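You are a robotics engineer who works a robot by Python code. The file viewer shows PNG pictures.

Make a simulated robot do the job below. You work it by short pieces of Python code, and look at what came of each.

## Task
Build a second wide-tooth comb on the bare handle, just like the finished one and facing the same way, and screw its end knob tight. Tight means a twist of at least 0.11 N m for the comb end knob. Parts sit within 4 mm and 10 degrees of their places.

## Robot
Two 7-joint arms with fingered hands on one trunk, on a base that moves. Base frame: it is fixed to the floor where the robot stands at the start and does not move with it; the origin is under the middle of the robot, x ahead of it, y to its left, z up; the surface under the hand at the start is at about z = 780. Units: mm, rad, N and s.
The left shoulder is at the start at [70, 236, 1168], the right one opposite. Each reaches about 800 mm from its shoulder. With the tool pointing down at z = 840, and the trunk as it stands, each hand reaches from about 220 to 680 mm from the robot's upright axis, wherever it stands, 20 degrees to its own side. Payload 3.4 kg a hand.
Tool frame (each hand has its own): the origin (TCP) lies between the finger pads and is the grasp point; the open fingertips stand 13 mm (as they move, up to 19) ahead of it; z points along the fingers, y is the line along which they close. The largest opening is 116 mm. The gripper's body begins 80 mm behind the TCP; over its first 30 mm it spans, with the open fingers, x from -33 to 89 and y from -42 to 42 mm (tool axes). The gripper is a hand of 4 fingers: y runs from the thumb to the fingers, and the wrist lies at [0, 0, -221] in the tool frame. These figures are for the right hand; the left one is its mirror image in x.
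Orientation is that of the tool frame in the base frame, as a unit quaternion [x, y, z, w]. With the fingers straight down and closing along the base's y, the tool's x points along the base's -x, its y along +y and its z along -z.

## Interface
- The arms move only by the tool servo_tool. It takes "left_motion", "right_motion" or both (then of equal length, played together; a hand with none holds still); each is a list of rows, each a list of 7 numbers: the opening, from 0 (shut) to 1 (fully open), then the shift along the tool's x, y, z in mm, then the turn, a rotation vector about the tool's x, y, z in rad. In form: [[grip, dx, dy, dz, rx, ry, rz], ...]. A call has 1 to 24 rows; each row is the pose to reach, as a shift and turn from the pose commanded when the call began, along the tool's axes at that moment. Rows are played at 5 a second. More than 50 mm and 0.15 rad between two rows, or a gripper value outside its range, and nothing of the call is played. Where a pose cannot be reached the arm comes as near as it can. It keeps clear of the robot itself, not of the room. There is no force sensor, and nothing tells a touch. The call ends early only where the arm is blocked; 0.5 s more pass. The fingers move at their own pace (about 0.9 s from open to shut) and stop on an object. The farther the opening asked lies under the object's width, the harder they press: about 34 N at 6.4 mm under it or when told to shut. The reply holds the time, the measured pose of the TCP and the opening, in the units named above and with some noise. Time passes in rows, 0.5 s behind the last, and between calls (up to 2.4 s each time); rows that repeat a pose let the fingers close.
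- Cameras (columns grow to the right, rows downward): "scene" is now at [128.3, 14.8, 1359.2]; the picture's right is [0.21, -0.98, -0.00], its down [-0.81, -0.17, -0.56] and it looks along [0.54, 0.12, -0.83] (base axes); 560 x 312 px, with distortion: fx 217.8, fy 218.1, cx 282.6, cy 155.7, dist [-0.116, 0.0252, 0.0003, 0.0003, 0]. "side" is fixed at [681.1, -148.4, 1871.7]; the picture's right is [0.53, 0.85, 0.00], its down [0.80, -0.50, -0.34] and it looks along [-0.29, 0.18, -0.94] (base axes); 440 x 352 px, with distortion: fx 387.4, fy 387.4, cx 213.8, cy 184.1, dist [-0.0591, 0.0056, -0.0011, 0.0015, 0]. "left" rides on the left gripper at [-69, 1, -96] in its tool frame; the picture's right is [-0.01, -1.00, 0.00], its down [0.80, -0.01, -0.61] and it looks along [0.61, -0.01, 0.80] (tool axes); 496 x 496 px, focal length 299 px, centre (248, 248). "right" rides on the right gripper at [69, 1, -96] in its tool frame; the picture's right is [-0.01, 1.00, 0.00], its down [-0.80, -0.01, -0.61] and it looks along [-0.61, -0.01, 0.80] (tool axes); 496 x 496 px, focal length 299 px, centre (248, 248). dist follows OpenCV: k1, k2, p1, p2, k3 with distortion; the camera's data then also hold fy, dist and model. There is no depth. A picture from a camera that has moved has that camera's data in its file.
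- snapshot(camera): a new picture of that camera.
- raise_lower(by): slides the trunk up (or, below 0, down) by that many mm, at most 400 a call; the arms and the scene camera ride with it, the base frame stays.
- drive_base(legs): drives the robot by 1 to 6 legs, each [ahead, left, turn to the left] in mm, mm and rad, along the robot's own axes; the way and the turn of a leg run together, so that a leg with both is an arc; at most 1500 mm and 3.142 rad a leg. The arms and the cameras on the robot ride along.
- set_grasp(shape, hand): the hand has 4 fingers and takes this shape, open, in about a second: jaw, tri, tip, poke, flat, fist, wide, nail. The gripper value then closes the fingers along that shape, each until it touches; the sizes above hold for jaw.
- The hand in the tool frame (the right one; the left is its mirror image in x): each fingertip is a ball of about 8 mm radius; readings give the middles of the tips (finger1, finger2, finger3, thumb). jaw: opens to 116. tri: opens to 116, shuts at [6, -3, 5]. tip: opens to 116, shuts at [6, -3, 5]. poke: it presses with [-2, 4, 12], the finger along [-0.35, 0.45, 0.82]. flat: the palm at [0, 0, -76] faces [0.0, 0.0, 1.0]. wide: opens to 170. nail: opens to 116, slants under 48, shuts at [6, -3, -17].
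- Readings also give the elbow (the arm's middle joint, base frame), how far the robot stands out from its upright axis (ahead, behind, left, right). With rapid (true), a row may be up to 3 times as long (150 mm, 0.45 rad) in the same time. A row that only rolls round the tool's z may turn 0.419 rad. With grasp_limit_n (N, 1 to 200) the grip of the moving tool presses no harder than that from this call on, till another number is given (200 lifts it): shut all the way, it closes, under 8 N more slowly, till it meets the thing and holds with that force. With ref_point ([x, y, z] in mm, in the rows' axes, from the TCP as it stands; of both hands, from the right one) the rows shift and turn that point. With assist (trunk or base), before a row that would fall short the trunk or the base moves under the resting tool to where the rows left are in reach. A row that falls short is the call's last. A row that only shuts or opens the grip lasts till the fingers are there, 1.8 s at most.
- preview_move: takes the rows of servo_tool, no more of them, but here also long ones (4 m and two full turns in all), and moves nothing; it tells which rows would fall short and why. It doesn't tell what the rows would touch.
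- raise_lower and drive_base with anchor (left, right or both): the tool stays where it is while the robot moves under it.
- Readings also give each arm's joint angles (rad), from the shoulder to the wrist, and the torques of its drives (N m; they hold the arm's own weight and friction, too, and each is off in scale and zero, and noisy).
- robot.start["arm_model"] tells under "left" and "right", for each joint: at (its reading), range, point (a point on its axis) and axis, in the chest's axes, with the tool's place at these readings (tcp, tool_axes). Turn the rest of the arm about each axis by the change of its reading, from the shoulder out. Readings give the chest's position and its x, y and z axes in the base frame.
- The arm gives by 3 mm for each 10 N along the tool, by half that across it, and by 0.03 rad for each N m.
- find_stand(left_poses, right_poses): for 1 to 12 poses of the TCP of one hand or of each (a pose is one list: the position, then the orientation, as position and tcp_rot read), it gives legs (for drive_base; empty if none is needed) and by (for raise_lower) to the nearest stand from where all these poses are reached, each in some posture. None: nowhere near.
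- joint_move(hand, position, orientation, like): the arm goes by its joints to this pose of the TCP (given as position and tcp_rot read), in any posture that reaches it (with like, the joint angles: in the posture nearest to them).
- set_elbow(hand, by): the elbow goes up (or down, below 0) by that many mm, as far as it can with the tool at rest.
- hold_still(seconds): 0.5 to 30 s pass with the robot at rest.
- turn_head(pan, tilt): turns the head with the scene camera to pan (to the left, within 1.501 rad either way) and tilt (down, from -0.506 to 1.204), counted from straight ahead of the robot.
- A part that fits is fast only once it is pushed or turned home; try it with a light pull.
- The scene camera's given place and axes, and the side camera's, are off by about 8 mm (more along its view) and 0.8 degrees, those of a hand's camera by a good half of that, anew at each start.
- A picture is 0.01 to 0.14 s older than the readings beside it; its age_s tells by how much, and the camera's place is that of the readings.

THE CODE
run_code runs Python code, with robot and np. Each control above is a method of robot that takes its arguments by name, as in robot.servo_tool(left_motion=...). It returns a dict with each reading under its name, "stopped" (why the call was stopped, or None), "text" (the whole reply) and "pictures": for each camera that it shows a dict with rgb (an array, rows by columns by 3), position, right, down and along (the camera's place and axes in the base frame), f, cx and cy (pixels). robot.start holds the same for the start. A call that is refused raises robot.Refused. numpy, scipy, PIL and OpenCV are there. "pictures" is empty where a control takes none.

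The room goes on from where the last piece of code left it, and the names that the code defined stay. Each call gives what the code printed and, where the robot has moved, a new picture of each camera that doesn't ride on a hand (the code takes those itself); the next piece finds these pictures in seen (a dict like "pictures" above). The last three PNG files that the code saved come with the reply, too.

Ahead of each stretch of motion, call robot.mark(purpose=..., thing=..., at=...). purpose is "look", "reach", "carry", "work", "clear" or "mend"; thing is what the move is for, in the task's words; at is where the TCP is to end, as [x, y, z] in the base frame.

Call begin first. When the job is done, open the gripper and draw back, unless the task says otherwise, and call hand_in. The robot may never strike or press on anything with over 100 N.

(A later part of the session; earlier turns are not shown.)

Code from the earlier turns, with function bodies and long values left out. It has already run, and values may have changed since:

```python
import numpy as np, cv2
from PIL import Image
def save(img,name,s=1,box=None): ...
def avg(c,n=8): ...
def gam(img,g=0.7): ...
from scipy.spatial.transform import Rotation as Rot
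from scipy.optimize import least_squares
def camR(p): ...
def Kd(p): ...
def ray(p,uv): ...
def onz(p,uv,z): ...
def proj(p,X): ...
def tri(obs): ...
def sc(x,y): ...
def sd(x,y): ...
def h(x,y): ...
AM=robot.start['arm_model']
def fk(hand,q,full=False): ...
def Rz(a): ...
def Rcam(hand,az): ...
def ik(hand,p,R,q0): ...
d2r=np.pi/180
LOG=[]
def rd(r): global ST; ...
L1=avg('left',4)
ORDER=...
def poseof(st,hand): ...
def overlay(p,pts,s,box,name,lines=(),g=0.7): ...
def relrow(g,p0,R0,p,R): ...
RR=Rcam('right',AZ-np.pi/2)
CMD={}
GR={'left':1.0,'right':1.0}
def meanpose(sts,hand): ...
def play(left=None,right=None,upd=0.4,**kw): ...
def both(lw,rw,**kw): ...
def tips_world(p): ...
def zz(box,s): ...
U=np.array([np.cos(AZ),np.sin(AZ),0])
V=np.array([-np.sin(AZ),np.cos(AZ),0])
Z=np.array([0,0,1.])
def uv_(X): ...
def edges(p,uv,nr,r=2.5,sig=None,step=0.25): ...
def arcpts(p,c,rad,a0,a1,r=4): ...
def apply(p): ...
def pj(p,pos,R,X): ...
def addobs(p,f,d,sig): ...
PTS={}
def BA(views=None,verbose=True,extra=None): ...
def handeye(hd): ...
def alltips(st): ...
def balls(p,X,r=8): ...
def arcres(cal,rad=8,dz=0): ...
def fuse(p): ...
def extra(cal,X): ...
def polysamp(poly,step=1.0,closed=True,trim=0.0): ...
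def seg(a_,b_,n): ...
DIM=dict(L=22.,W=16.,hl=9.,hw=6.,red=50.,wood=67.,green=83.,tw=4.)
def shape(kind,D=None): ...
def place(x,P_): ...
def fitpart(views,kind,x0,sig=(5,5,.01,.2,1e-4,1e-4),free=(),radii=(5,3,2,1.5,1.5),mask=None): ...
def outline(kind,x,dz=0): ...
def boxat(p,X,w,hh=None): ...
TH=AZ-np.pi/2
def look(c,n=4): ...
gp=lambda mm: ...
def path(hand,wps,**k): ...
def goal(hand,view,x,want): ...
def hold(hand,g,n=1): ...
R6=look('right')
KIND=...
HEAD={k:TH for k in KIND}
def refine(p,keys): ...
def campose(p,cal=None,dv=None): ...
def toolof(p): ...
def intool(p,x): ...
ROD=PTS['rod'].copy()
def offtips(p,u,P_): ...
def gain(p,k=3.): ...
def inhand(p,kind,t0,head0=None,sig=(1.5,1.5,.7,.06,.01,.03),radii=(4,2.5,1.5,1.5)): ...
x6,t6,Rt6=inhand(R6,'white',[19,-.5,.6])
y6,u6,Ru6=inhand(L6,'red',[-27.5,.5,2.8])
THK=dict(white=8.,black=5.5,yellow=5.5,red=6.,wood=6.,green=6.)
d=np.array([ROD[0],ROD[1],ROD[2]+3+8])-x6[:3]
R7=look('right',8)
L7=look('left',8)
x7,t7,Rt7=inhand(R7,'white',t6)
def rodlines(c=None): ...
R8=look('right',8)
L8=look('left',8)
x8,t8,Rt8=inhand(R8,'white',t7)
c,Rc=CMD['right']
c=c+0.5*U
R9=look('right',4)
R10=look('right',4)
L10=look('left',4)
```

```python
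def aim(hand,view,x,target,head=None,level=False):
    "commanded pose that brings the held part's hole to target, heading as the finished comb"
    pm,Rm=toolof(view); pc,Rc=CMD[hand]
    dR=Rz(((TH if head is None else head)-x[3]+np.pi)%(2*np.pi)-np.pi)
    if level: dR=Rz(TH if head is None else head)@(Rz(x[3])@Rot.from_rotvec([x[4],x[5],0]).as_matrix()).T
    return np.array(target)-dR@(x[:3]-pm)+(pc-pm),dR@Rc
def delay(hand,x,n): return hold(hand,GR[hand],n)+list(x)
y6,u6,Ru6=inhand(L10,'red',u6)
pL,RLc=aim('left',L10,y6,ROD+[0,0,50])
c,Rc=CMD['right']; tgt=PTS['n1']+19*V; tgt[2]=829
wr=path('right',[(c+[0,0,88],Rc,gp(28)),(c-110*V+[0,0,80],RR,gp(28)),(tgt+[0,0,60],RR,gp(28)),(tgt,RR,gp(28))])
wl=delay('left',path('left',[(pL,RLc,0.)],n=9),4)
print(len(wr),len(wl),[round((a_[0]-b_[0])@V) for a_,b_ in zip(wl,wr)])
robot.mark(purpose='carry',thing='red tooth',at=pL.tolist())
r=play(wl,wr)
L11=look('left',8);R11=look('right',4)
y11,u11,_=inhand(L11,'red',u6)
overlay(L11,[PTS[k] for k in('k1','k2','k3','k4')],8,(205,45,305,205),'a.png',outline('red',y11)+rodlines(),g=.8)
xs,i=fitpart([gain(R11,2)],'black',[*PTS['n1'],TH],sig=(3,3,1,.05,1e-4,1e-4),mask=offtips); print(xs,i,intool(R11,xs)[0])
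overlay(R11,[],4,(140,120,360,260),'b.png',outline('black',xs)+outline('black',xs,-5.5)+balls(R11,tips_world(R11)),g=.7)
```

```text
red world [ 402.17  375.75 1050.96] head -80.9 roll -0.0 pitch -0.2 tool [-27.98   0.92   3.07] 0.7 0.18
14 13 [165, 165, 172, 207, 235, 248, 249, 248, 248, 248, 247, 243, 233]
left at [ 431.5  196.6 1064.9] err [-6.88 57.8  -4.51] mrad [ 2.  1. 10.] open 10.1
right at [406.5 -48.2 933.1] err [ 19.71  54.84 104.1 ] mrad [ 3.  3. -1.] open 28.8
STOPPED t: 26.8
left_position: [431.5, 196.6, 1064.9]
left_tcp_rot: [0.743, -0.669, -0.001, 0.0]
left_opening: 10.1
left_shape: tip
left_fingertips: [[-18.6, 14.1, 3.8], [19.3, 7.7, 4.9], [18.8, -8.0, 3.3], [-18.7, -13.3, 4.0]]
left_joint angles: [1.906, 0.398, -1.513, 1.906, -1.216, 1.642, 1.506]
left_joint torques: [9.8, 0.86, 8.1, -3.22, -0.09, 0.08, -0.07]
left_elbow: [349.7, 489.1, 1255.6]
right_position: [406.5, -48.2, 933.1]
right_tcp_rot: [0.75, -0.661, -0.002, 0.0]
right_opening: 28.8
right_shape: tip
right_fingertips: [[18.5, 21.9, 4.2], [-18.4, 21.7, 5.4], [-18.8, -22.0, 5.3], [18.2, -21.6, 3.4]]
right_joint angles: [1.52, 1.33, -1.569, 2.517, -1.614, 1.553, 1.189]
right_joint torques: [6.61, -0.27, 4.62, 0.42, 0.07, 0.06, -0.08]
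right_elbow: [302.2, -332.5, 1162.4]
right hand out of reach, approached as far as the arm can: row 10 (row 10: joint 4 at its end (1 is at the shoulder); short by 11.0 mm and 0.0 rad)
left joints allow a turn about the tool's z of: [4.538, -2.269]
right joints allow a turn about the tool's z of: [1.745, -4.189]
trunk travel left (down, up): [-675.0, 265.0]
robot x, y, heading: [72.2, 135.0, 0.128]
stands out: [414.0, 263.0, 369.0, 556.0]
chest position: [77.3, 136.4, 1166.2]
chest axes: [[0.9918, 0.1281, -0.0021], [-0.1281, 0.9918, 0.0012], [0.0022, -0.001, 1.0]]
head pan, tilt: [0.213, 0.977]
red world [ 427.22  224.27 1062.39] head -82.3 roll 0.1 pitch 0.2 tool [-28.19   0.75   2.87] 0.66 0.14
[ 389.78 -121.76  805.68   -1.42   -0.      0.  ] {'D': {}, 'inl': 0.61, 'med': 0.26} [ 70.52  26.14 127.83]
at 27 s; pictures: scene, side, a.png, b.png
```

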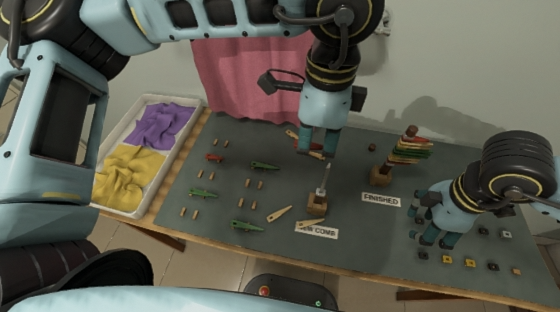

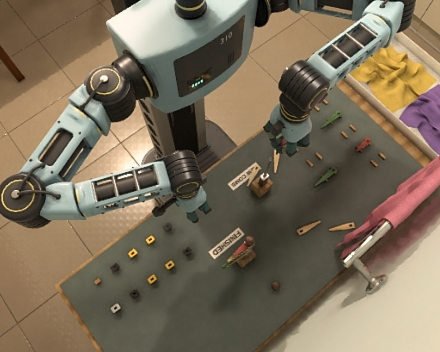

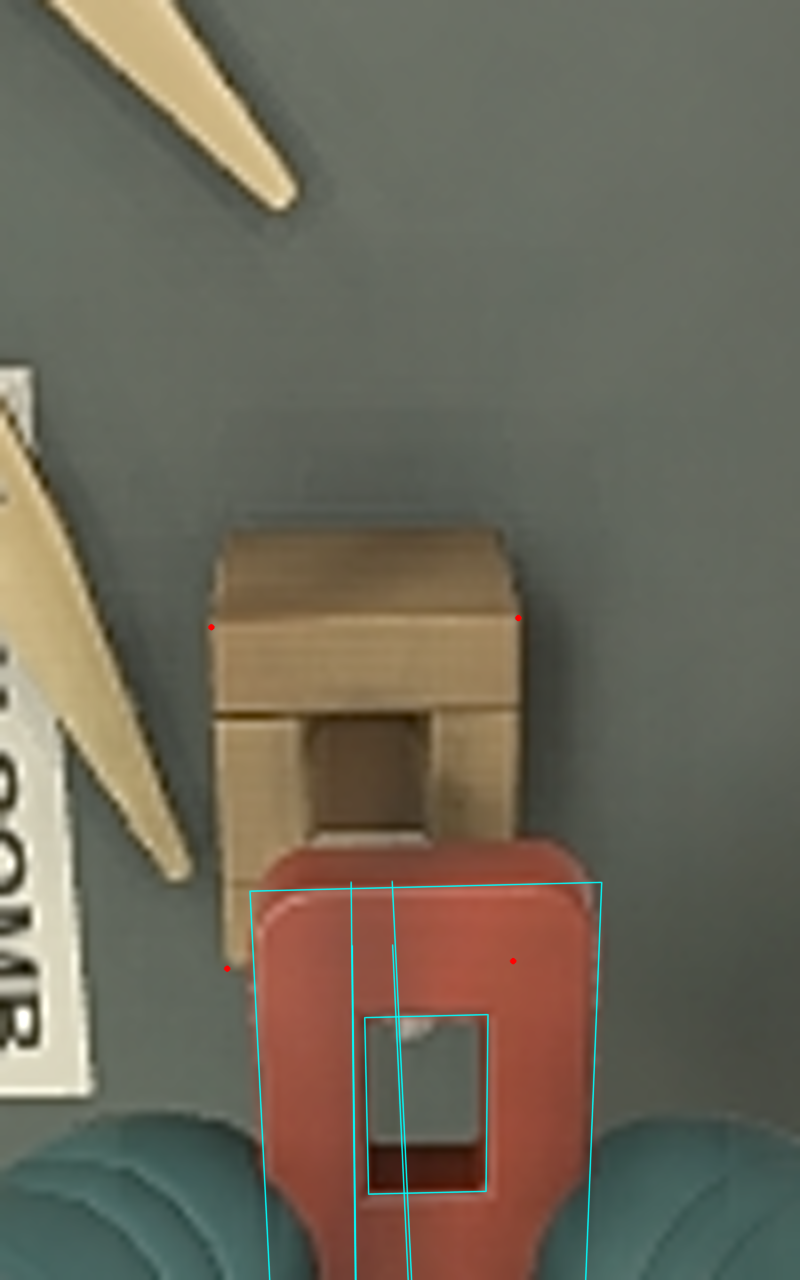

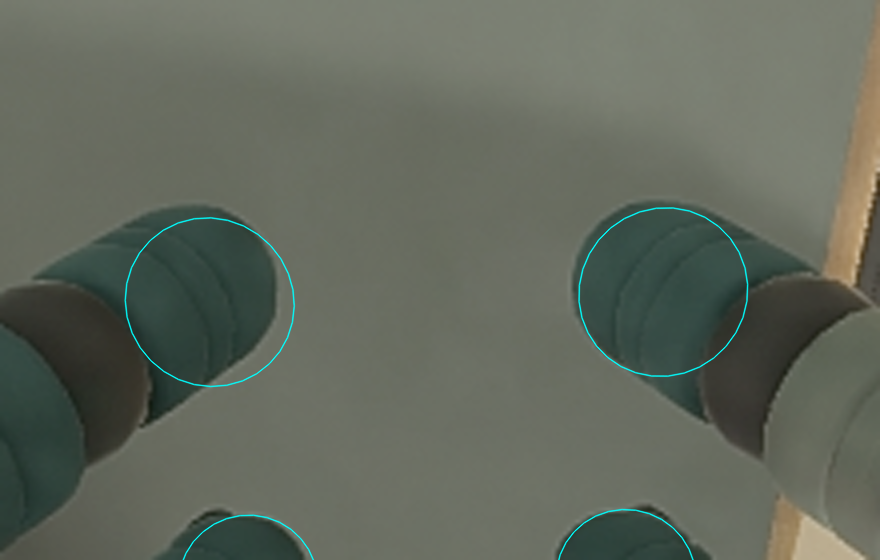

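```python
Cb=np.mean([s['chest position'] for s in LOG[-10:]],0); Cr=np.array(ST['chest axes']).T
SH={}
for hd in ('left','right'):
    q=np.array(AM[hd]['at']); SH[hd]=Cb+Cr@np.array(AM[hd]['point'][1])
    for j4 in (2.513,2.45,2.4,0.5,0.3,0.1):
        q[3]=j4; pts=fk(hd,q,True)[2]; print(hd,j4,round(np.linalg.norm(pts[5]-pts[1])),end='; ')
    print(SH[hd])
def reach(hand,x): return np.array([round(np.linalg.norm(p-221*R[:,2]-SH[hand])) for p,R,g in x])
print(reach('right',wr))
_play=play
def play(left=None,right=None,**kw):
    n=max(len(x) for x in (left,right) if x); args={}
    for hand,x in (('left',left),('right',right)):
        if x: args[hand+'_motion']=[relrow(g,*CMD[hand],p,R) for p,R,g in (list(x)+[x[-1]]*(n-len(x)))[:24]]
    t=robot.preview_move(**args)['text']
    if 'would fall short' in t: raise RuntimeError(t)
    return _play(left,right,**kw)
CMD['left']=toolof(L11); CMD['right']=toolof(R11)
for k in ('n1','n2','n3','G1','G3','A','B','C','D','knob'):
    hd='right' if k[0] in 'nk' else 'left'; off=19*V if k[0]=='n' else (0*V if k=='knob' else 28*np.array([np.cos(HEAD[k]),np.sin(HEAD[k]),0]))
    print(k,PTS[k],[round(np.linalg.norm(PTS[k]+off+[0,0,221+dz]-SH[hd])) for dz in (0,25,50,100,140)])
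```

```text
left 2.513 235; left 2.45 251; left 2.4 264; left 0.5 573; left 0.3 579; left 0.1 579; [ 114.41  380.71 1167.44]
right 2.513 235; right 2.45 251; right 2.4 264; right 0.5 573; right 0.3 579; right 0.1 579; [ 174.9   -87.61 1167.38]
[375 378 380 361 339 317 290 265 245 230 222 226 236 243]
n1 [ 389.2  -121.88  805.51] [255, 242, 231, 216, 212]
n2 [ 396.9  -181.43  805.3 ] [272, 259, 249, 236, 232]
n3 [ 404.59 -240.96  805.5 ] [299, 288, 279, 267, 264]
G1 [318.19 353.1  805.63] [257, 244, 233, 218, 215]
G3 [360.74 509.77 805.25] [304, 294, 285, 273, 270]
A [366.07 270.7  797.83] [336, 326, 317, 306, 302]
B [374.58 190.93 797.99] [378, 369, 362, 351, 348]
C [662.46 318.68 797.4 ] [565, 559, 554, 548, 545]
D [599.7  190.23 798.54] [535, 529, 523, 516, 514]
knob [683.79  42.87 808.67] [543, 537, 533, 527, 525]
at 27 s; pictures: none, as the robot has not moved
```

```python
pL,RLc=aim('left',L11,y11,ROD+[0,0,52])
wr=path('right',[(tgt+[26,8,45],RR,gp(28)),(tgt,RR,gp(28))],rnd=8); print(reach('right',wr))
wl=path('left',[(pL,RLc,0.)],n=len(wr))
robot.mark(purpose='carry',thing='red tooth',at=pL.tolist())
r=play(wl,wr)
L11=look('left',8);R11=look('right',4)
y11,u11,_=inhand(L11,'red',u6)
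overlay(L11,[PTS[k] for k in('k1','k2','k3','k4')],8,(205,45,305,205),'a.png',outline('red',y11)+rodlines(),g=.8)
xs,i=fitpart([gain(R11,2)],'black',[*PTS['n1'],TH],sig=(3,3,1,.05,1e-4,1e-4),mask=offtips); print(xs,i,intool(R11,xs)[0])
overlay(R11,[],4,(140,120,360,260),'b.png',outline('black',xs)+outline('black',xs,-5.5)+balls(R11,tips_world(R11)),g=.7)
```

```text
[237 242 246 243 243]
left at [ 435.5  138.6 1071. ] err [-1.22  0.42 -0.75] mrad [0. 2. 3.] open 10.1
right at [ 385.3 -105.1  828.5] err [-1.49 -2.06 -0.5 ] mrad [ 3.  3. -0.] open 28.8
red world [ 430.95  166.15 1068.04] head -82.5 roll 0.0 pitch -0.1 tool [-28.1    0.77   3.08] 0.66 0.16
[ 389.38 -122.01  804.56   -1.49    0.     -0.  ] {'D': {}, 'inl': 0.73, 'med': 0.27} [17.99 -1.46 24.39]
at 28 s; pictures: scene, side, a.png, b.png
```

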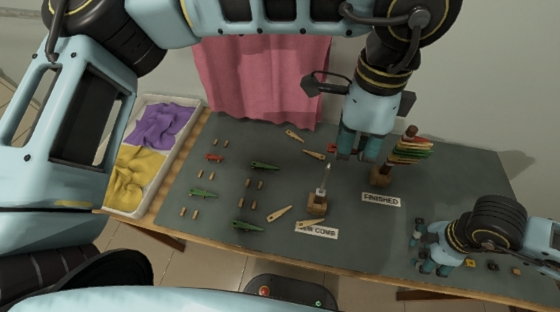

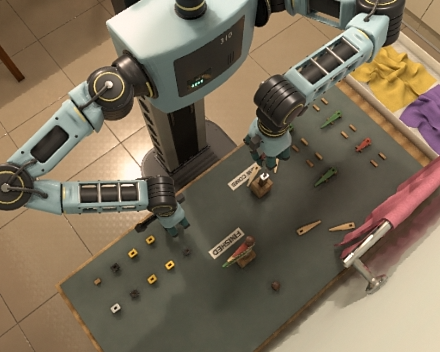

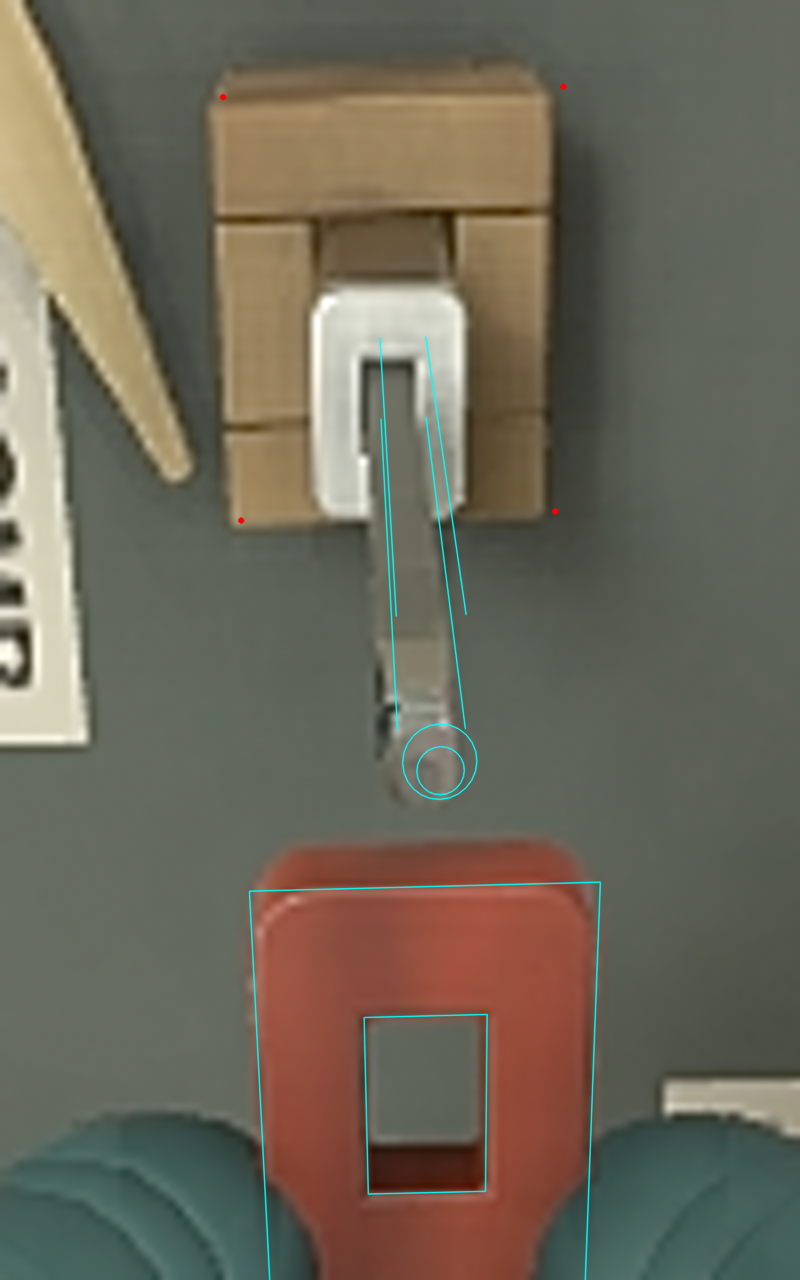

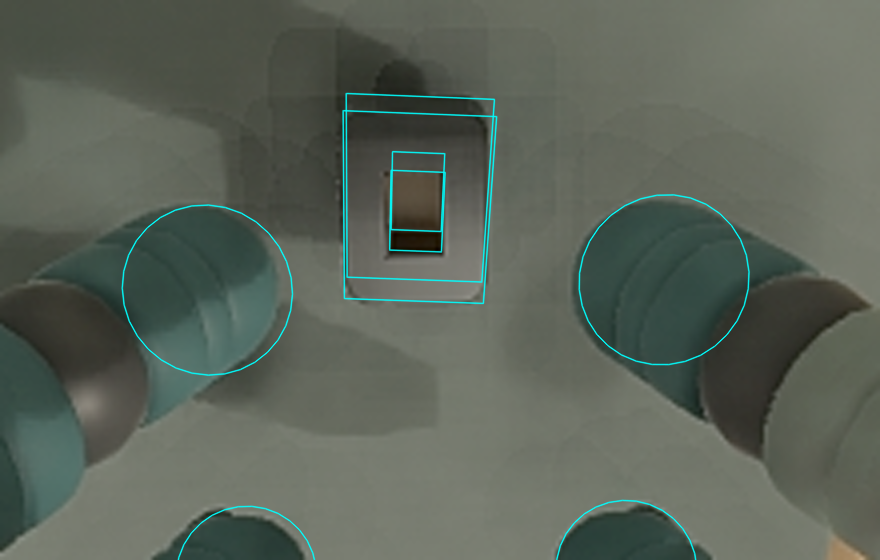

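```python
STACK=[882.6+8]
def inpoly(poly,u,margin=0.):
    c=np.array(poly,np.float32).reshape(-1,1,2)
    return np.array([cv2.pointPolygonTest(c,(float(a),float(b)),True)>margin for a,b in u])
def rodmodel(p):
    s=np.sign((p['position']-ROD)@V); P_=[];T_=[];W_=[]
    for su in(-1,1):
        for z in np.arange(17,min(75,ROD[2]-STACK[-1]-2),1.5): P_.append(su*2.43*U+s*4*V-z*Z);T_.append(Z);W_.append(.6)
    for an in np.arange(-100,101,8)*d2r:
        dr=-s*V*np.cos(an)+U*np.sin(an); tg=s*V*np.sin(an)+U*np.cos(an)
        # the outline of the chamfered end: whichever rim stands out more
        c1=1.45*dr; c2=2.43*dr-1.6*Z
        n=proj(p,ROD+c2+.1*dr)-proj(p,ROD+c2)
        P_.append(c1 if (proj(p,ROD+c1)-proj(p,ROD+c2))@n>0 else c2);T_.append(tg);W_.append(1.)
    return np.array(P_),np.array(T_),np.array(W_)
def rodfit(p,kind,x,d0=(0,0),radii=(3.5,2.5,1.5,1.5),show=True):
    "place of the rod tip in this picture's own frame"
    P_,T_,W_=rodmodel(p); pos,R=np.array(p['position']),camR(p); g4=gain(p,4.)
    top=outline(kind,x); bot=outline(kind,x,-THK[kind])
    hull=cv2.convexHull(proj(p,np.r_[top[0],bot[0]]).astype(np.float32)).reshape(-1,2)
    d=np.array(d0,float); pl=lambda d,Q:ROD+d[0]*U+d[1]*V+Q
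    for r in radii:
        u=pj(p,pos,R,pl(d,P_)); t=pj(p,pos,R,pl(d,P_+.1*T_))-u; t/=np.linalg.norm(t,axis=1,keepdims=True); nr=np.c_[-t[:,1],t[:,0]]
        o,g=edges(g4,u,nr,r); q=u+o[:,None]*nr
        vis=~inpoly(hull,q,-1.5)|(inpoly(proj(p,top[1]),q,1.2)&inpoly(proj(p,bot[1]),q,1.2))
        w=np.clip((g-3)/8,0,1)*vis*W_
        def f(d):
            e=((pj(p,pos,R,pl(d,P_))-q)*nr).sum(1)*w; c=max(.4,r/4)
            return np.r_[np.sign(e)*c*np.sqrt(np.log1p((e/c)**2))/.6,d/1.5]
        d=least_squares(f,d).x
    p['rodpts']=q[w>.2]
    print('rod tip off',d,'n',int((w[W_<1]>.2).sum()),int((w[W_==1]>.2).sum()),'| hole - rod (u,v): %.2f %.2f'%((x[:3]-pl(d,0))@U,(x[:3]-pl(d,0))@V),'gap %.1f'%(x[2]-THK[kind]-ROD[2]))
    return pl(d,0)
def rodlines(c=None):
    c=ROD if c is None else c; an=np.linspace(0,2*np.pi,25); circ=np.outer(np.cos(an),U)+np.outer(np.sin(an),V)
    return [c+1.45*circ,c-1.6*Z+2.43*circ]
def showaim(p,kind,x,tip,name='a.png',s=8):
    box=boxat(p,x[:3],80,120); box=(box[0],box[1]-22,box[2],box[3]-22)
    im=overlay(p,[],s,box,None,outline(kind,x)+rodlines(tip),g=.75)
    for u in p.get('rodpts',[]): cv2.circle(im,tuple(int(round(v)) for v in (u-box[:2]+.5)*s-.5),1,(255,0,0),-1)
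    im=np.hstack([im,overlay(p,[],s,box,None,g=.75)])
    if name: Image.fromarray(im).save(name)
    return im
tip=rodfit(L11,'red',y11,d0=(-.8,0)); showaim(L11,'red',y11,tip,'b.png',6)
pL,RLc=aim('left',L11,y11,tip+[0,0,4+6])
gR=goal('right',R11,xs,[19,0,2.0]); print(gR)
robot.mark(purpose='carry',thing='red tooth',at=pL.tolist())
r=play(path('left',[(pL,RLc,0.)],n=4),path('right',[(gR,CMD['right'][1],gp(28))],n=4),upd=0)
L12=look('left',8);R12=look('right',4)
y12,u12,_=inhand(L12,'red',u11); tip=rodfit(L12,'red',y12); showaim(L12,'red',y12,tip)
xs2,i=fitpart([gain(R12,2)],'black',[*xs[:3],TH],sig=(3,3,.7,.01,1e-4,1e-4),mask=offtips); print(xs2,i,intool(R12,xs2)[0],ST['right_fingertips'])
overlay(R12,[],4,(160,140,340,240),'c.png',outline('black',xs2)+balls(R12,tips_world(R12)),g=.7)
```

```text
rod tip off [-1.53 -0.21] n 78 24 | hole - rod (u,v): -0.73 0.48 gap 45.1
[ 387.49 -102.65  806.41]
left at [ 435.5  137.6 1030.7] err [-1.44 -0.35  0.37] mrad [ 0. -1.  2.] open 10.5
right at [ 387.3 -100.8  807.5] err [-0.19  1.85  1.09] mrad [ 2.  2. -0.] open 29.1
red world [ 431.89  164.53 1027.76] head -83.0 roll 0.0 pitch -0.6 tool [-28.02   0.53   2.99] 0.63 0.2
rod tip off [-0.87  0.43] n 78 0 | hole - rod (u,v): -0.66 -1.88 gap 4.8
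[ 389.57 -121.44  805.08   -1.45   -0.      0.  ] {'D': {}, 'inl': 0.69, 'med': 0.34} [20.09  0.2   1.4 ] [[18.5, 21.9, 4.2], [-18.4, 21.7, 5.4], [-18.8, -22.0, 5.3], [18.2, -21.6, 3.4]]
at 30 s; pictures: scene, side, b.png, a.png, c.png
```

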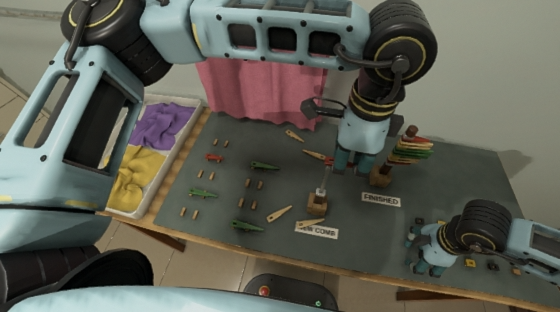

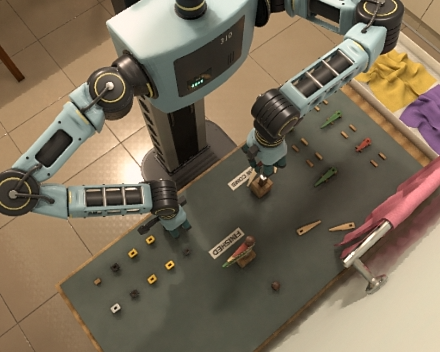

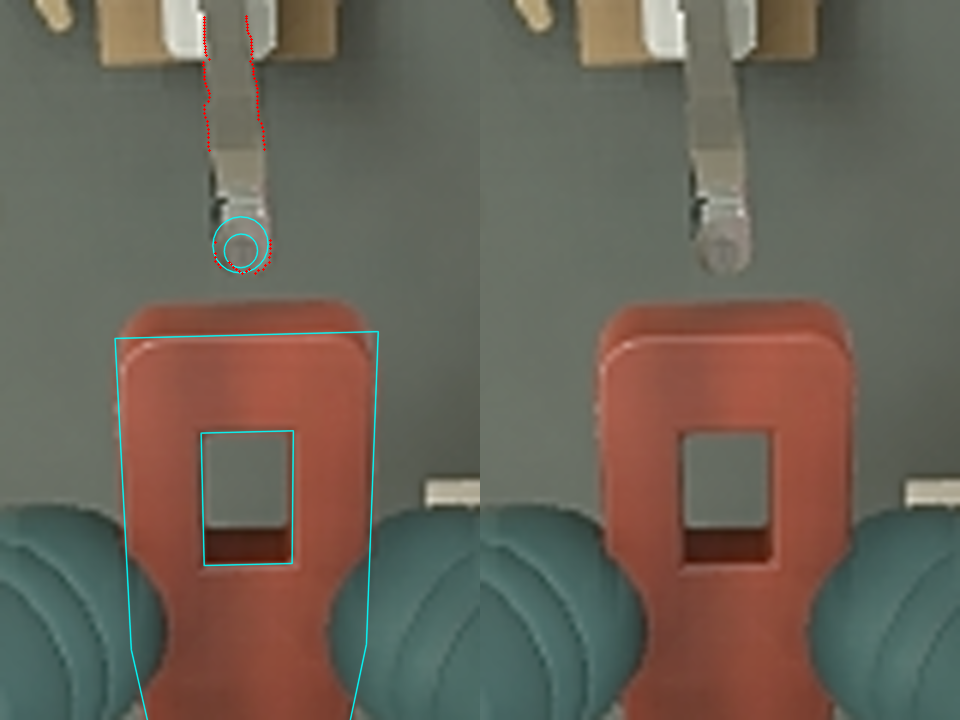

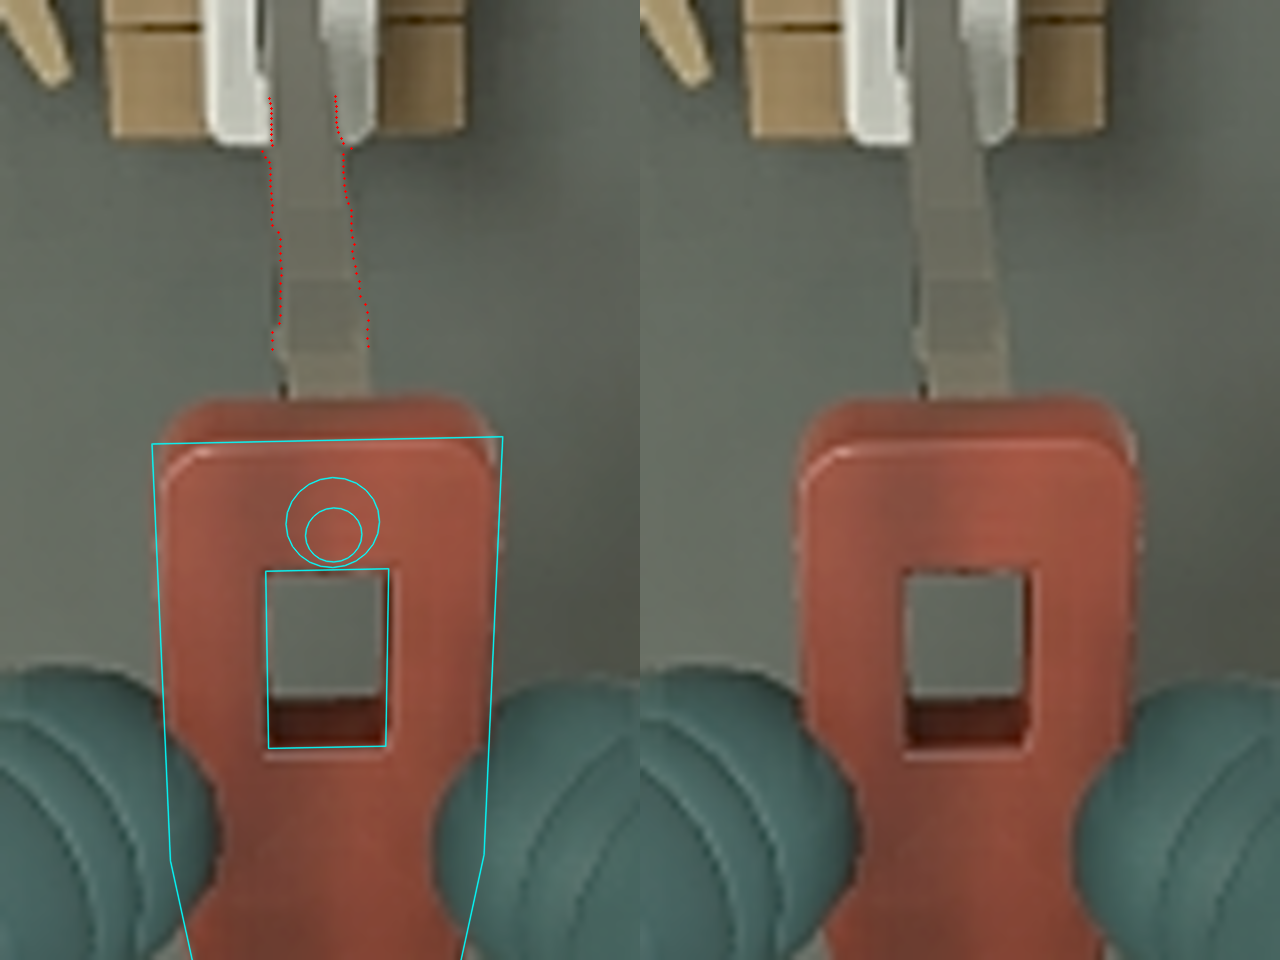

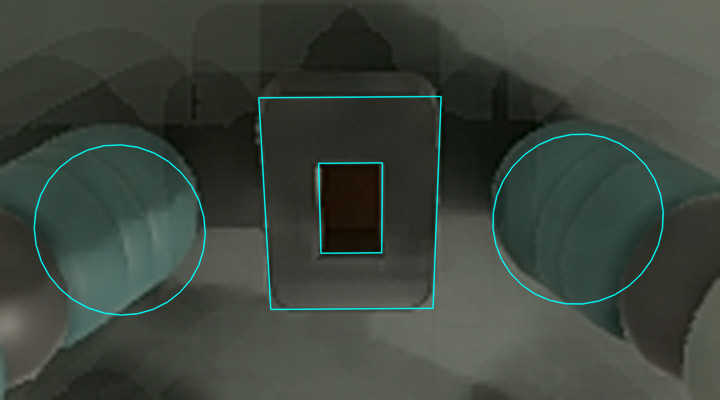

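```python
BLK=np.array([433.1,166.1,841.,20.2,23.2])
def blockmodel(B=None):
    B=BLK if B is None else B; c=B[:3]; a_,b_=B[3],B[4]
    S=[seg(c+su*a_*U-(b_-2)*V,c+su*a_*U+(b_-2)*V,20) for su in(-1,1)]+[seg(c+sv*b_*V-(a_-2)*U,c+sv*b_*V+(a_-2)*U,20) for sv in(-1,1)]
    return np.concatenate([s[0] for s in S]),np.concatenate([s[1] for s in S])
def measure(p,P_,T_,r,g=None):
    pos,R=np.array(p['position']),camR(p)
    u=pj(p,pos,R,P_); t=pj(p,pos,R,P_+.1*T_)-u; t/=np.linalg.norm(t,axis=1,keepdims=True); nr=np.c_[-t[:,1],t[:,0]]
    o,gg=edges(g or p,u,nr,r); return u+o[:,None]*nr,nr,np.clip((gg-3)/8,0,1)
def rob(e,c): return np.sign(e)*c*np.sqrt(np.log1p((e/c)**2))
def stackhull(p):
    q=[ROD*[1,1,0]+su*8.5*U+sv*V+z*Z for su in(-1,1) for sv in(11.5,-11.5) for z in(841,STACK[-1])]
    for j,k in enumerate(ORDER[:len(STACK)]):
        if k in DIM: q+=[ROD*[1,1,0]+su*5*U-DIM[k]*V+STACK[j]*Z for su in(-1,1)]
    return cv2.convexHull(proj(p,np.array(q)).astype(np.float32)).reshape(-1,2)
for it in range(3):
    obs=[(p,*measure(p,*blockmodel(),1.5,gain(p,2))) for p in (R6,L1)]
    obs=[(p,q,nr,w*~inpoly(stackhull(p),q,-1.5)) for p,q,nr,w in obs]
    s=least_squares(lambda B:np.r_[np.concatenate([rob(((proj(p,blockmodel(B)[0])-q)*nr).sum(1)*w,.3) for p,q,nr,w in obs])/.3,(B-[433.1,166.1,841.,20.2,23.2])/.5],BLK); BLK=s.x
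print(BLK)
def localize(p):
    P_,T_=blockmodel(); g=gain(p,2); sc_=np.r_[[.8]*3,[.0015]*3]; y=np.zeros(6); p['dv']=y*0; apply(p)
    for r in (3,2,1.5):
        q,nr,w=measure(p,P_,T_,r,g); w=w*~inpoly(stackhull(p),q,-1.5)*(q[:,1]<150)
        f=lambda y:np.r_[rob(((pj(p,*campose(p,None,y*sc_),P_)-q)*nr).sum(1)*w,max(.3,r/5))/.7,y]
        y=least_squares(f,y).x; p['dv']=y*sc_; apply(p)
    print('dv',p['dv'][:3],p['dv'][3:]*1000,'n',int((w>.3).sum()))
for p,kind,t in ((L11,'red',u11),(L12,'red',u11),(R7,'white',t6)):
    localize(p); x,_,_=inhand(p,kind,t); tip=rodfit(p,kind,x)
y12,u12,_=inhand(L12,'red',u11); tip=rodfit(L12,'red',y12)
sh=[np.array([tip+s*2.43*U+4*V-16*Z for s in(-1.5,1.5)])]
overlay(L12,[],9,(210,60,300,200),'a.png',[blockmodel()[0][i*20:i*20+20] for i in range(4)]+rodlines(tip)+sh,g=.75)
```

```text
[433.23 166.13 841.3   20.13  23.11]
dv [ 1.31  0.64 -0.29] [ 0.52 -1.07 -0.23] n 68
red world [ 432.26  166.8  1067.79] head -82.5 roll 0.0 pitch -0.0 tool [-28.11   0.78   3.05] 0.69 0.16
rod tip off [-0.03  0.26] n 78 23 | hole - rod (u,v): -0.84 0.51 gap 44.9
dv [ 0.77  0.06 -0.13] [ 0.02 -0.5  -0.02] n 68
red world [ 432.67  164.58 1027.62] head -83.0 roll 0.0 pitch -0.6 tool [-28.01   0.52   3.  ] 0.63 0.2
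rod tip off [-0.08  0.43] n 78 0 | hole - rod (u,v): -0.68 -1.92 gap 4.7
dv [-0.52 -0.01  0.01] [ 0.03  0.35 -0.04] n 67
white world [ 433.64  166.05 1028.  ] head -82.9 roll 0.0 pitch 0.9 tool [19.3  -0.42 -0.01] 0.71 0.08
rod tip off [0.14 0.23] n 76 15 | hole - rod (u,v): 0.26 -0.39 gap 3.1
red world [ 432.67  164.58 1027.62] head -83.0 roll 0.0 pitch -0.6 tool [-28.01   0.52   3.  ] 0.63 0.2
rod tip off [-0.08  0.43] n 78 0 | hole - rod (u,v): -0.68 -1.92 gap 4.7
at 30 s; pictures: a.png
```

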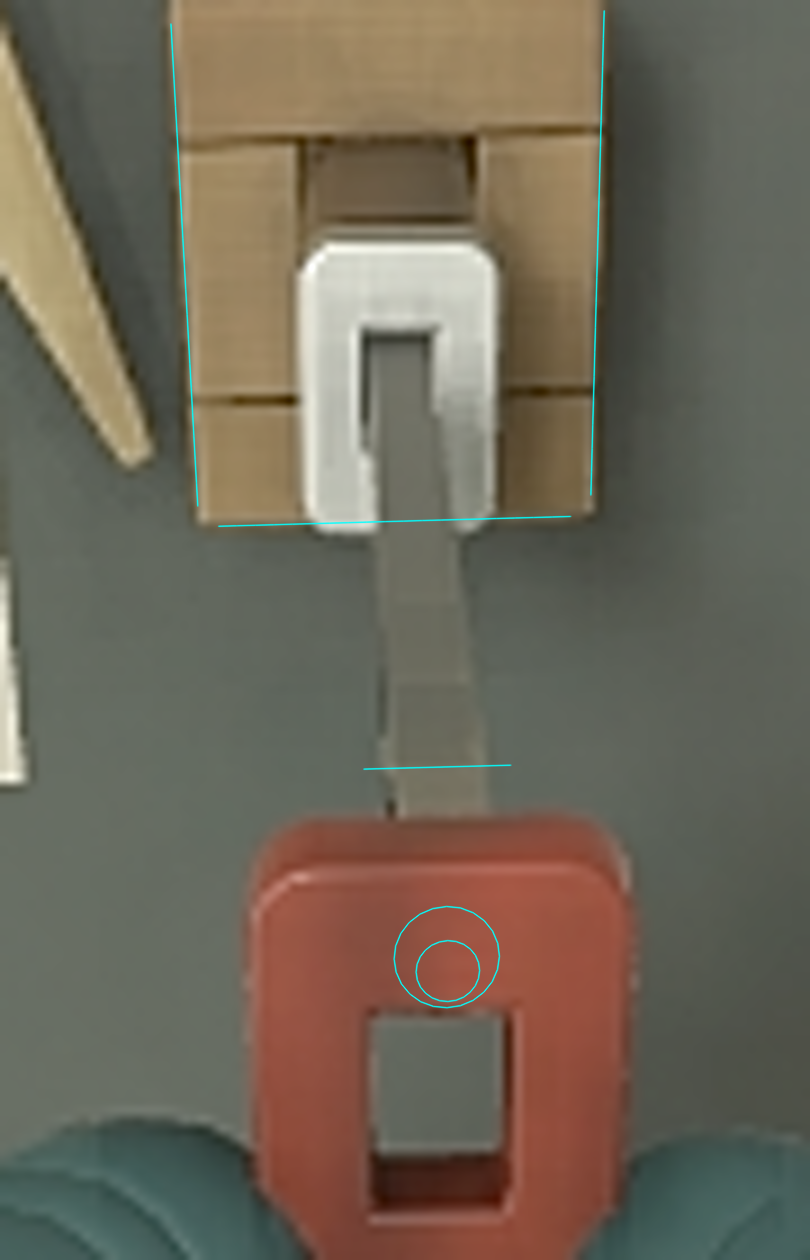

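```python
c,Rc=CMD['left']; c=c+0.8*U+1.8*V
robot.mark(purpose='carry',thing='red tooth',at=(c-[0,0,30]).tolist())
r=play([(c-[0,0,z],Rc,0.) for z in (1,3,6,10,14,19,25,30)],hold('right',0.,8),upd=0,grasp_limit_n=12); print(ST['left_fingertips'],ST['right_fingertips'])
L13=look('left',8);R13=look('right',4)
localize(L13); y13,u13,_=inhand(L13,'red',u12)
Image.fromarray(np.hstack([overlay(L13,[],4,(195,60,315,290),None,outline('red',y13)+rodlines(),g=.75),overlay(R13,[],4,(170,60,330,290),None,balls(R13,tips_world(R13)),g=.6)])).save('a.png')
```

```text
left at [ 436.8  139.2 1001.7] err [-0.7  -0.63  1.37] mrad [0. 1. 2.] open 9.8
right at [ 386.9 -100.8  807.5] err [-0.59  1.85  1.09] mrad [ 0.  3. -1.] open 7.2
[[-19.2, 13.1, 3.8], [19.3, 7.7, 4.9], [19.2, -8.8, 4.1], [-17.1, -13.2, 3.0]] [[19.0, 14.7, 4.8], [-18.8, 4.5, 3.8], [-19.4, -7.1, 4.8], [18.9, -12.6, 3.6]]
dv [ 0.43 -0.26 -0.4 ] [-0.14 -0.23  0.03] n 68
red world [434.08 167.52 997.48] head -83.6 roll -0.1 pitch -0.1 tool [-28.2    0.1    3.07] 0.57 0.23
at 32 s; pictures: scene, side, a.png
```

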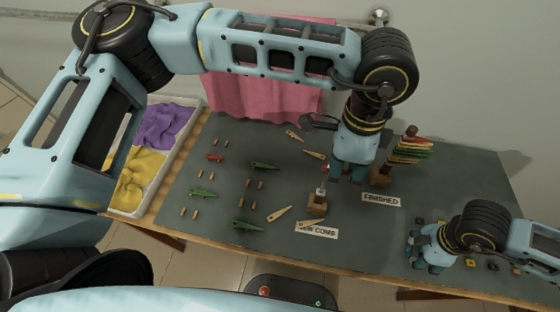

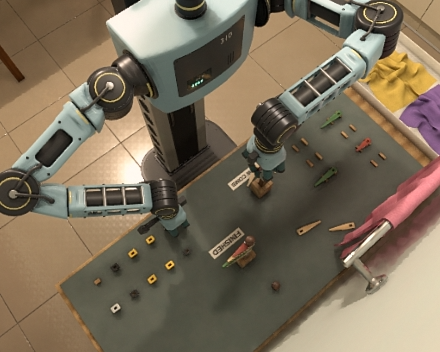

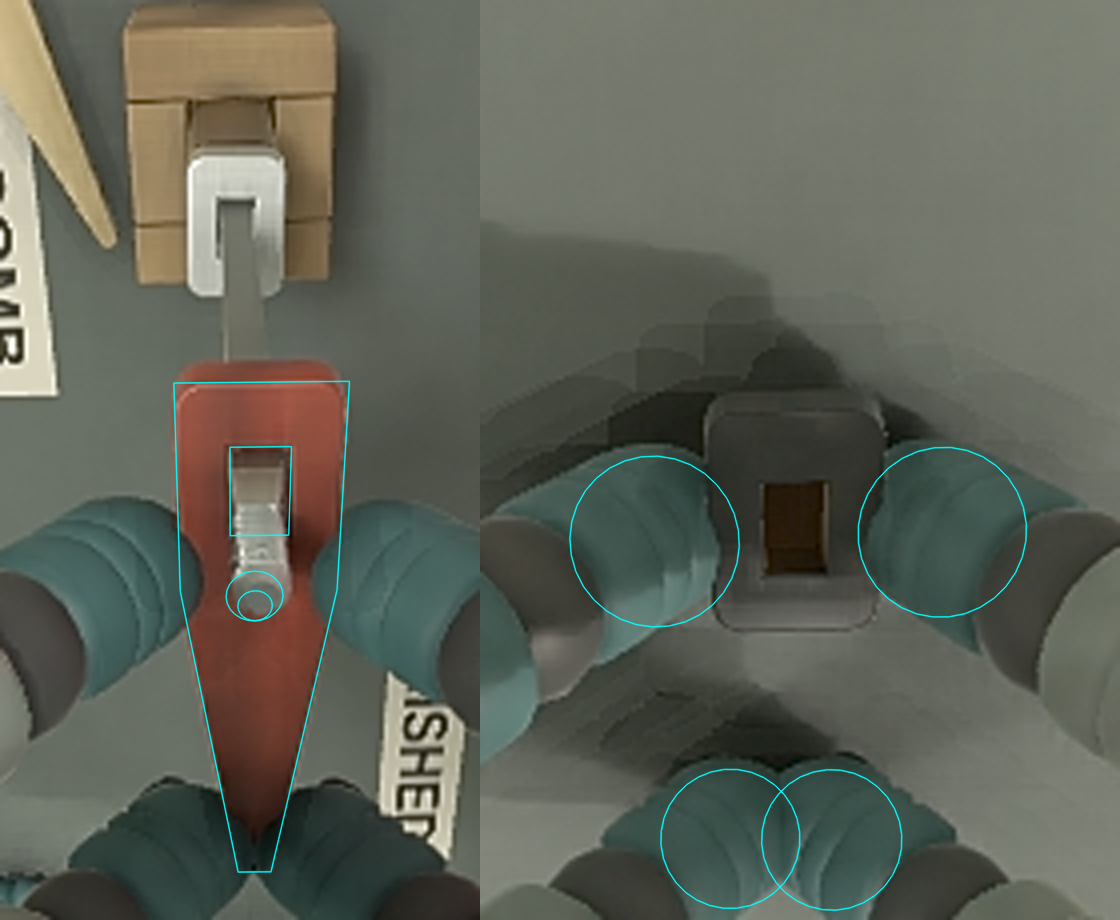

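```python
WR=ROD-215*V+[0,0,30]
c,Rc=CMD['left']; c=c-0.3*U-0.5*V
wl=[(c-[0,0,z],Rc,0.) for z in (6,16,28,40,47,49)]; wl+=[(wl[-1][0],Rc,0.)]+[(wl[-1][0],Rc,gp(28))]*3
cr=CMD['right'][0]
wr=path('right',[(cr+[0,0,22],RR,0.),(cr+[55,18,85],RR,0.),(WR,RR,0.)],rnd=8,n=10); print(reach('right',wr),np.array([w[0] for w in wr[:4]])-cr)
robot.mark(purpose='carry',thing='red tooth',at=wl[-1][0].tolist())
r=play(wl,wr,upd=0); print(ST['left_fingertips'],ST['right_fingertips'])
L14=look('left',4);R14=look('right',8)
x14,t14,_=inhand(R14,'black',[20,.5,1.2])
Image.fromarray(np.hstack([overlay(L14,[],3,(175,60,335,400),None,g=.75),overlay(R14,[],3,(170,100,330,440),None,outline('black',x14),g=.6)])).save('a.png')
```

```text
[248 248 258 271 272 275 282 292 301 306] [[ 0.35  0.11 12.96]
 [11.15  3.65 34.73]
 [32.18 10.53 58.86]
 [52.17 17.47 83.44]]
left at [435.  139.4 952.8] err [-2.27  0.1   1.47] mrad [0. 1. 5.] open 29.5
right at [ 457.5  -45.6 1046.6] err [-3.05  1.5  -0.32] mrad [ 3.  3. -1.] open 7.2
[[-19.4, 21.7, 3.6], [19.2, 21.5, 3.8], [19.2, -21.8, 4.2], [-17.9, -22.8, 4.8]] [[19.0, 14.7, 4.8], [-18.8, 4.5, 3.8], [-19.4, -7.1, 4.8], [18.9, -12.6, 3.6]]
black world [ 459.68  -66.51 1046.11] head -82.9 roll -0.0 pitch 1.3 tool [20.67  0.36  0.82] 0.47 0.25
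at 34 s; pictures: scene, side, a.png
```

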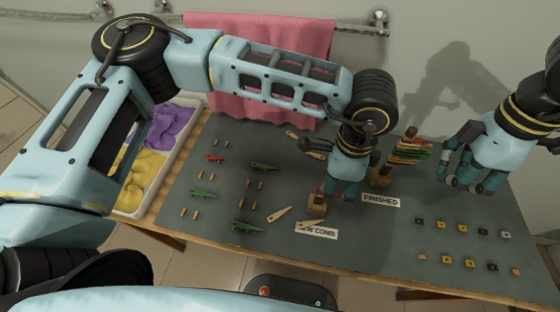

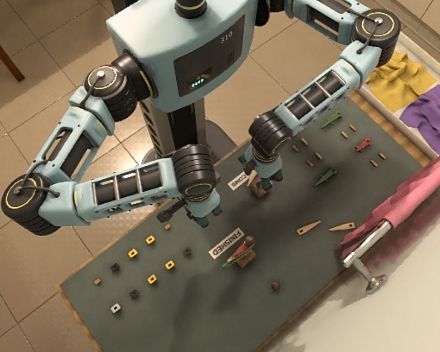

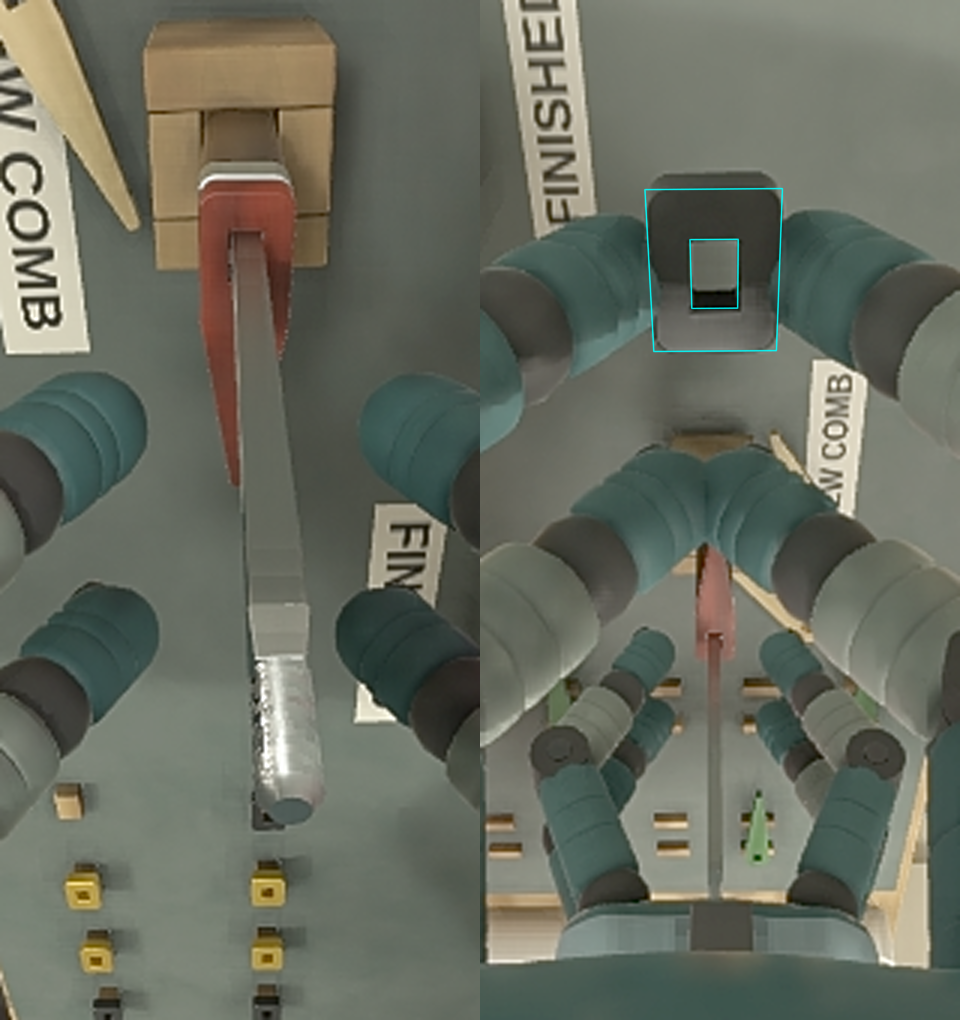

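```python
STACK.append(STACK[-1]+6)
def dirn(a): return np.array([np.cos(a),np.sin(a),0])
tA=PTS['A']+28.5*dirn(HEAD['A']); tA[2]=828; RA=Rcam('left',HEAD['A']+np.pi)
robot.mark(purpose='reach',thing='wooden tooth',at=tA.tolist())
rd(robot.set_grasp(shape='nail',hand='left')); GR['left']=1.
c,Rc=CMD['left']
wl=path('left',[(c+[0,0,95],Rc,gp(60)),(np.r_[tA[:2]+[-5,15],1045],RA,gp(60)),(tA,RA,gp(26))],rnd=14); print(reach('left',wl)); print(np.array([w[0] for w in wl]).round().tolist())
r=play(wl); print(ST['left_fingertips'],ST['left_joint angles'])
L15=look('left',4)
xa,i=fitpart([L15],'wood',[*PTS['A'],HEAD['A']],sig=(3,3,1,.05,1e-4,1e-4),mask=offtips); print(xa,xa[3]/d2r,i,intool(L15,xa)[0])
overlay(L15,[],4,(110,90,400,360),'a.png',outline('wood',xa)+balls(L15,tips_world(L15)),g=.75)
```

```text
[404 407 412 401 383 365 348 331 315 303 297 296 301 311 319 325]
[[437.0, 139.0, 967.0], [437.0, 139.0, 998.0], [437.0, 140.0, 1035.0], [430.0, 155.0, 1046.0], [422.0, 176.0, 1046.0], [413.0, 196.0, 1046.0], [404.0, 217.0, 1046.0], [396.0, 238.0, 1045.0], [387.0, 258.0, 1044.0], [384.0, 266.0, 1023.0], [384.0, 263.0, 984.0], [385.0, 261.0, 945.0], [386.0, 258.0, 906.0], [387.0, 255.0, 867.0], [388.0, 253.0, 841.0], [388.0, 252.0, 828.0]]
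left at [387.8 252.8 829. ] err [-0.2   0.31  1.  ] mrad [ 4.  1. -3.] open 25.7
[[-19.2, 21.9, -18.1], [19.5, 20.6, -17.3], [19.4, -20.2, -18.5], [-18.1, -20.4, -16.5]] [1.569, 0.562, -1.995, 2.164, -1.822, 1.225, 2.393]
numpy/_core/fromnumeric.py:3860: RuntimeWarning: Mean of empty slice.
  return _methods._mean(a, axis=axis, dtype=dtype,
numpy/_core/_methods.py:144: RuntimeWarning: invalid value encountered in scalar divide
  ret = ret.dtype.type(ret / rcount)
[366.07 270.7  797.83  -0.69   0.     0.  ] -39.7 {'D': {}, 'inl': 0.0, 'med': nan} [-28.1   -0.08  31.47]
at 39 s; pictures: scene, side, a.png
```

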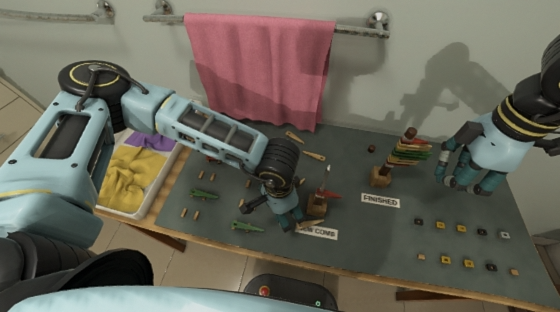

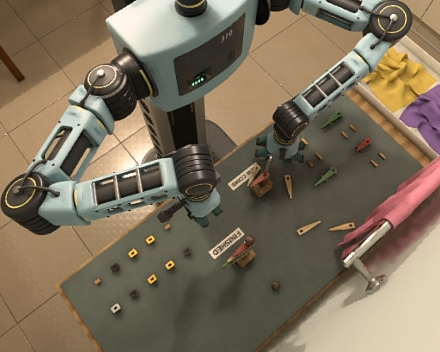

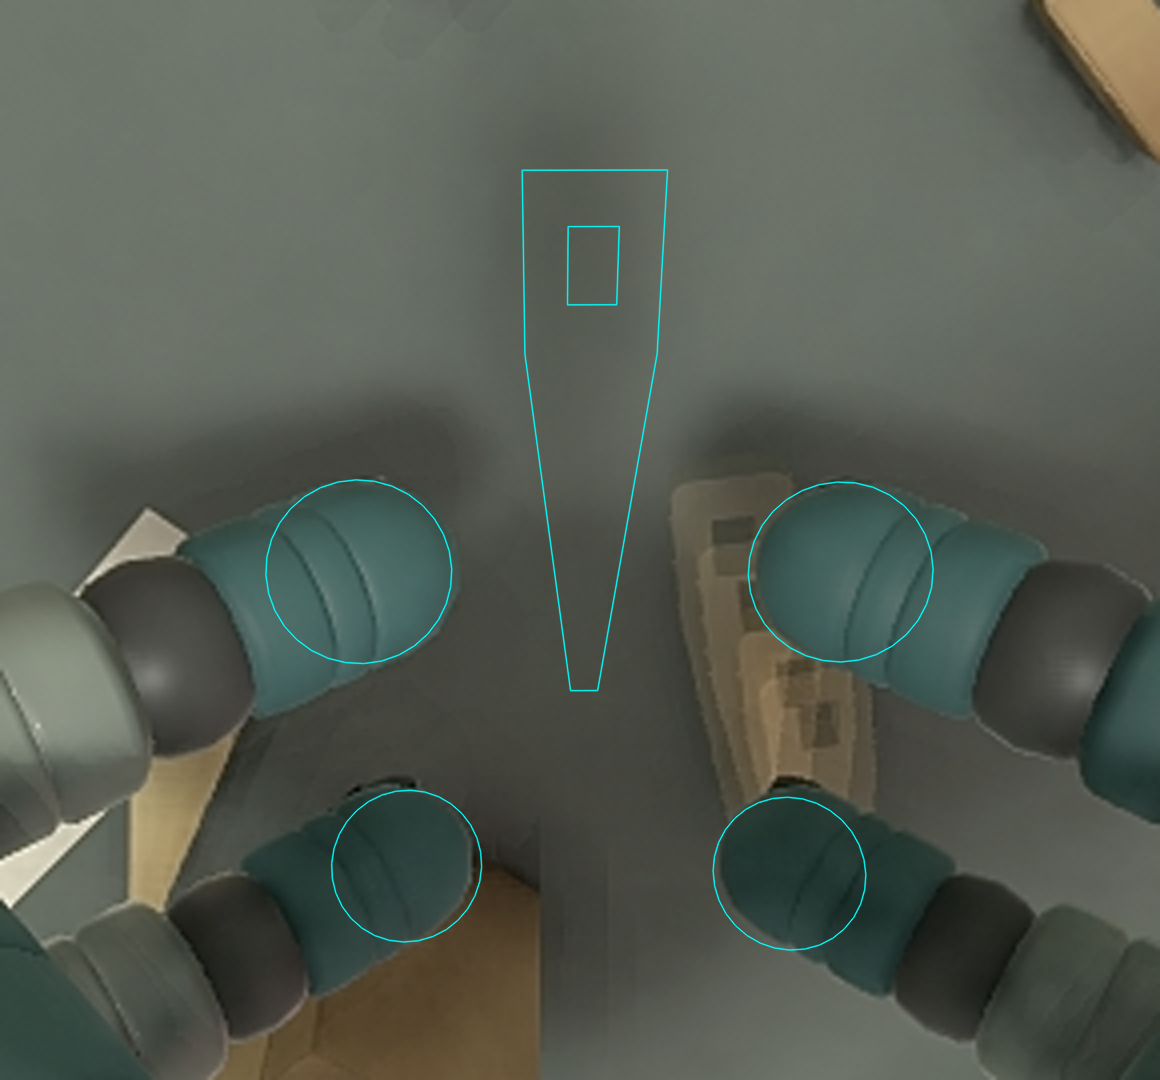

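```python
L16=look('left',4); D16=look('side',6); S16=look('scene',6)
old=lambda:sum([outline(KIND[k],[*PTS[k],HEAD[k],0,0])[:1] for k in('A','B','C','D','G1','G2','G3','Rb')],[])
overlay(L16,[],2,(0,0,496,496),'a.png',g=.75)
overlay(D16,[],5,(210,80,400,270),'b.png',old(),g=.75)
overlay(S16,[],5,(180,110,400,260),'c.png',old(),g=.75)
```

```text
at 39 s; pictures: a.png, b.png, c.png
```

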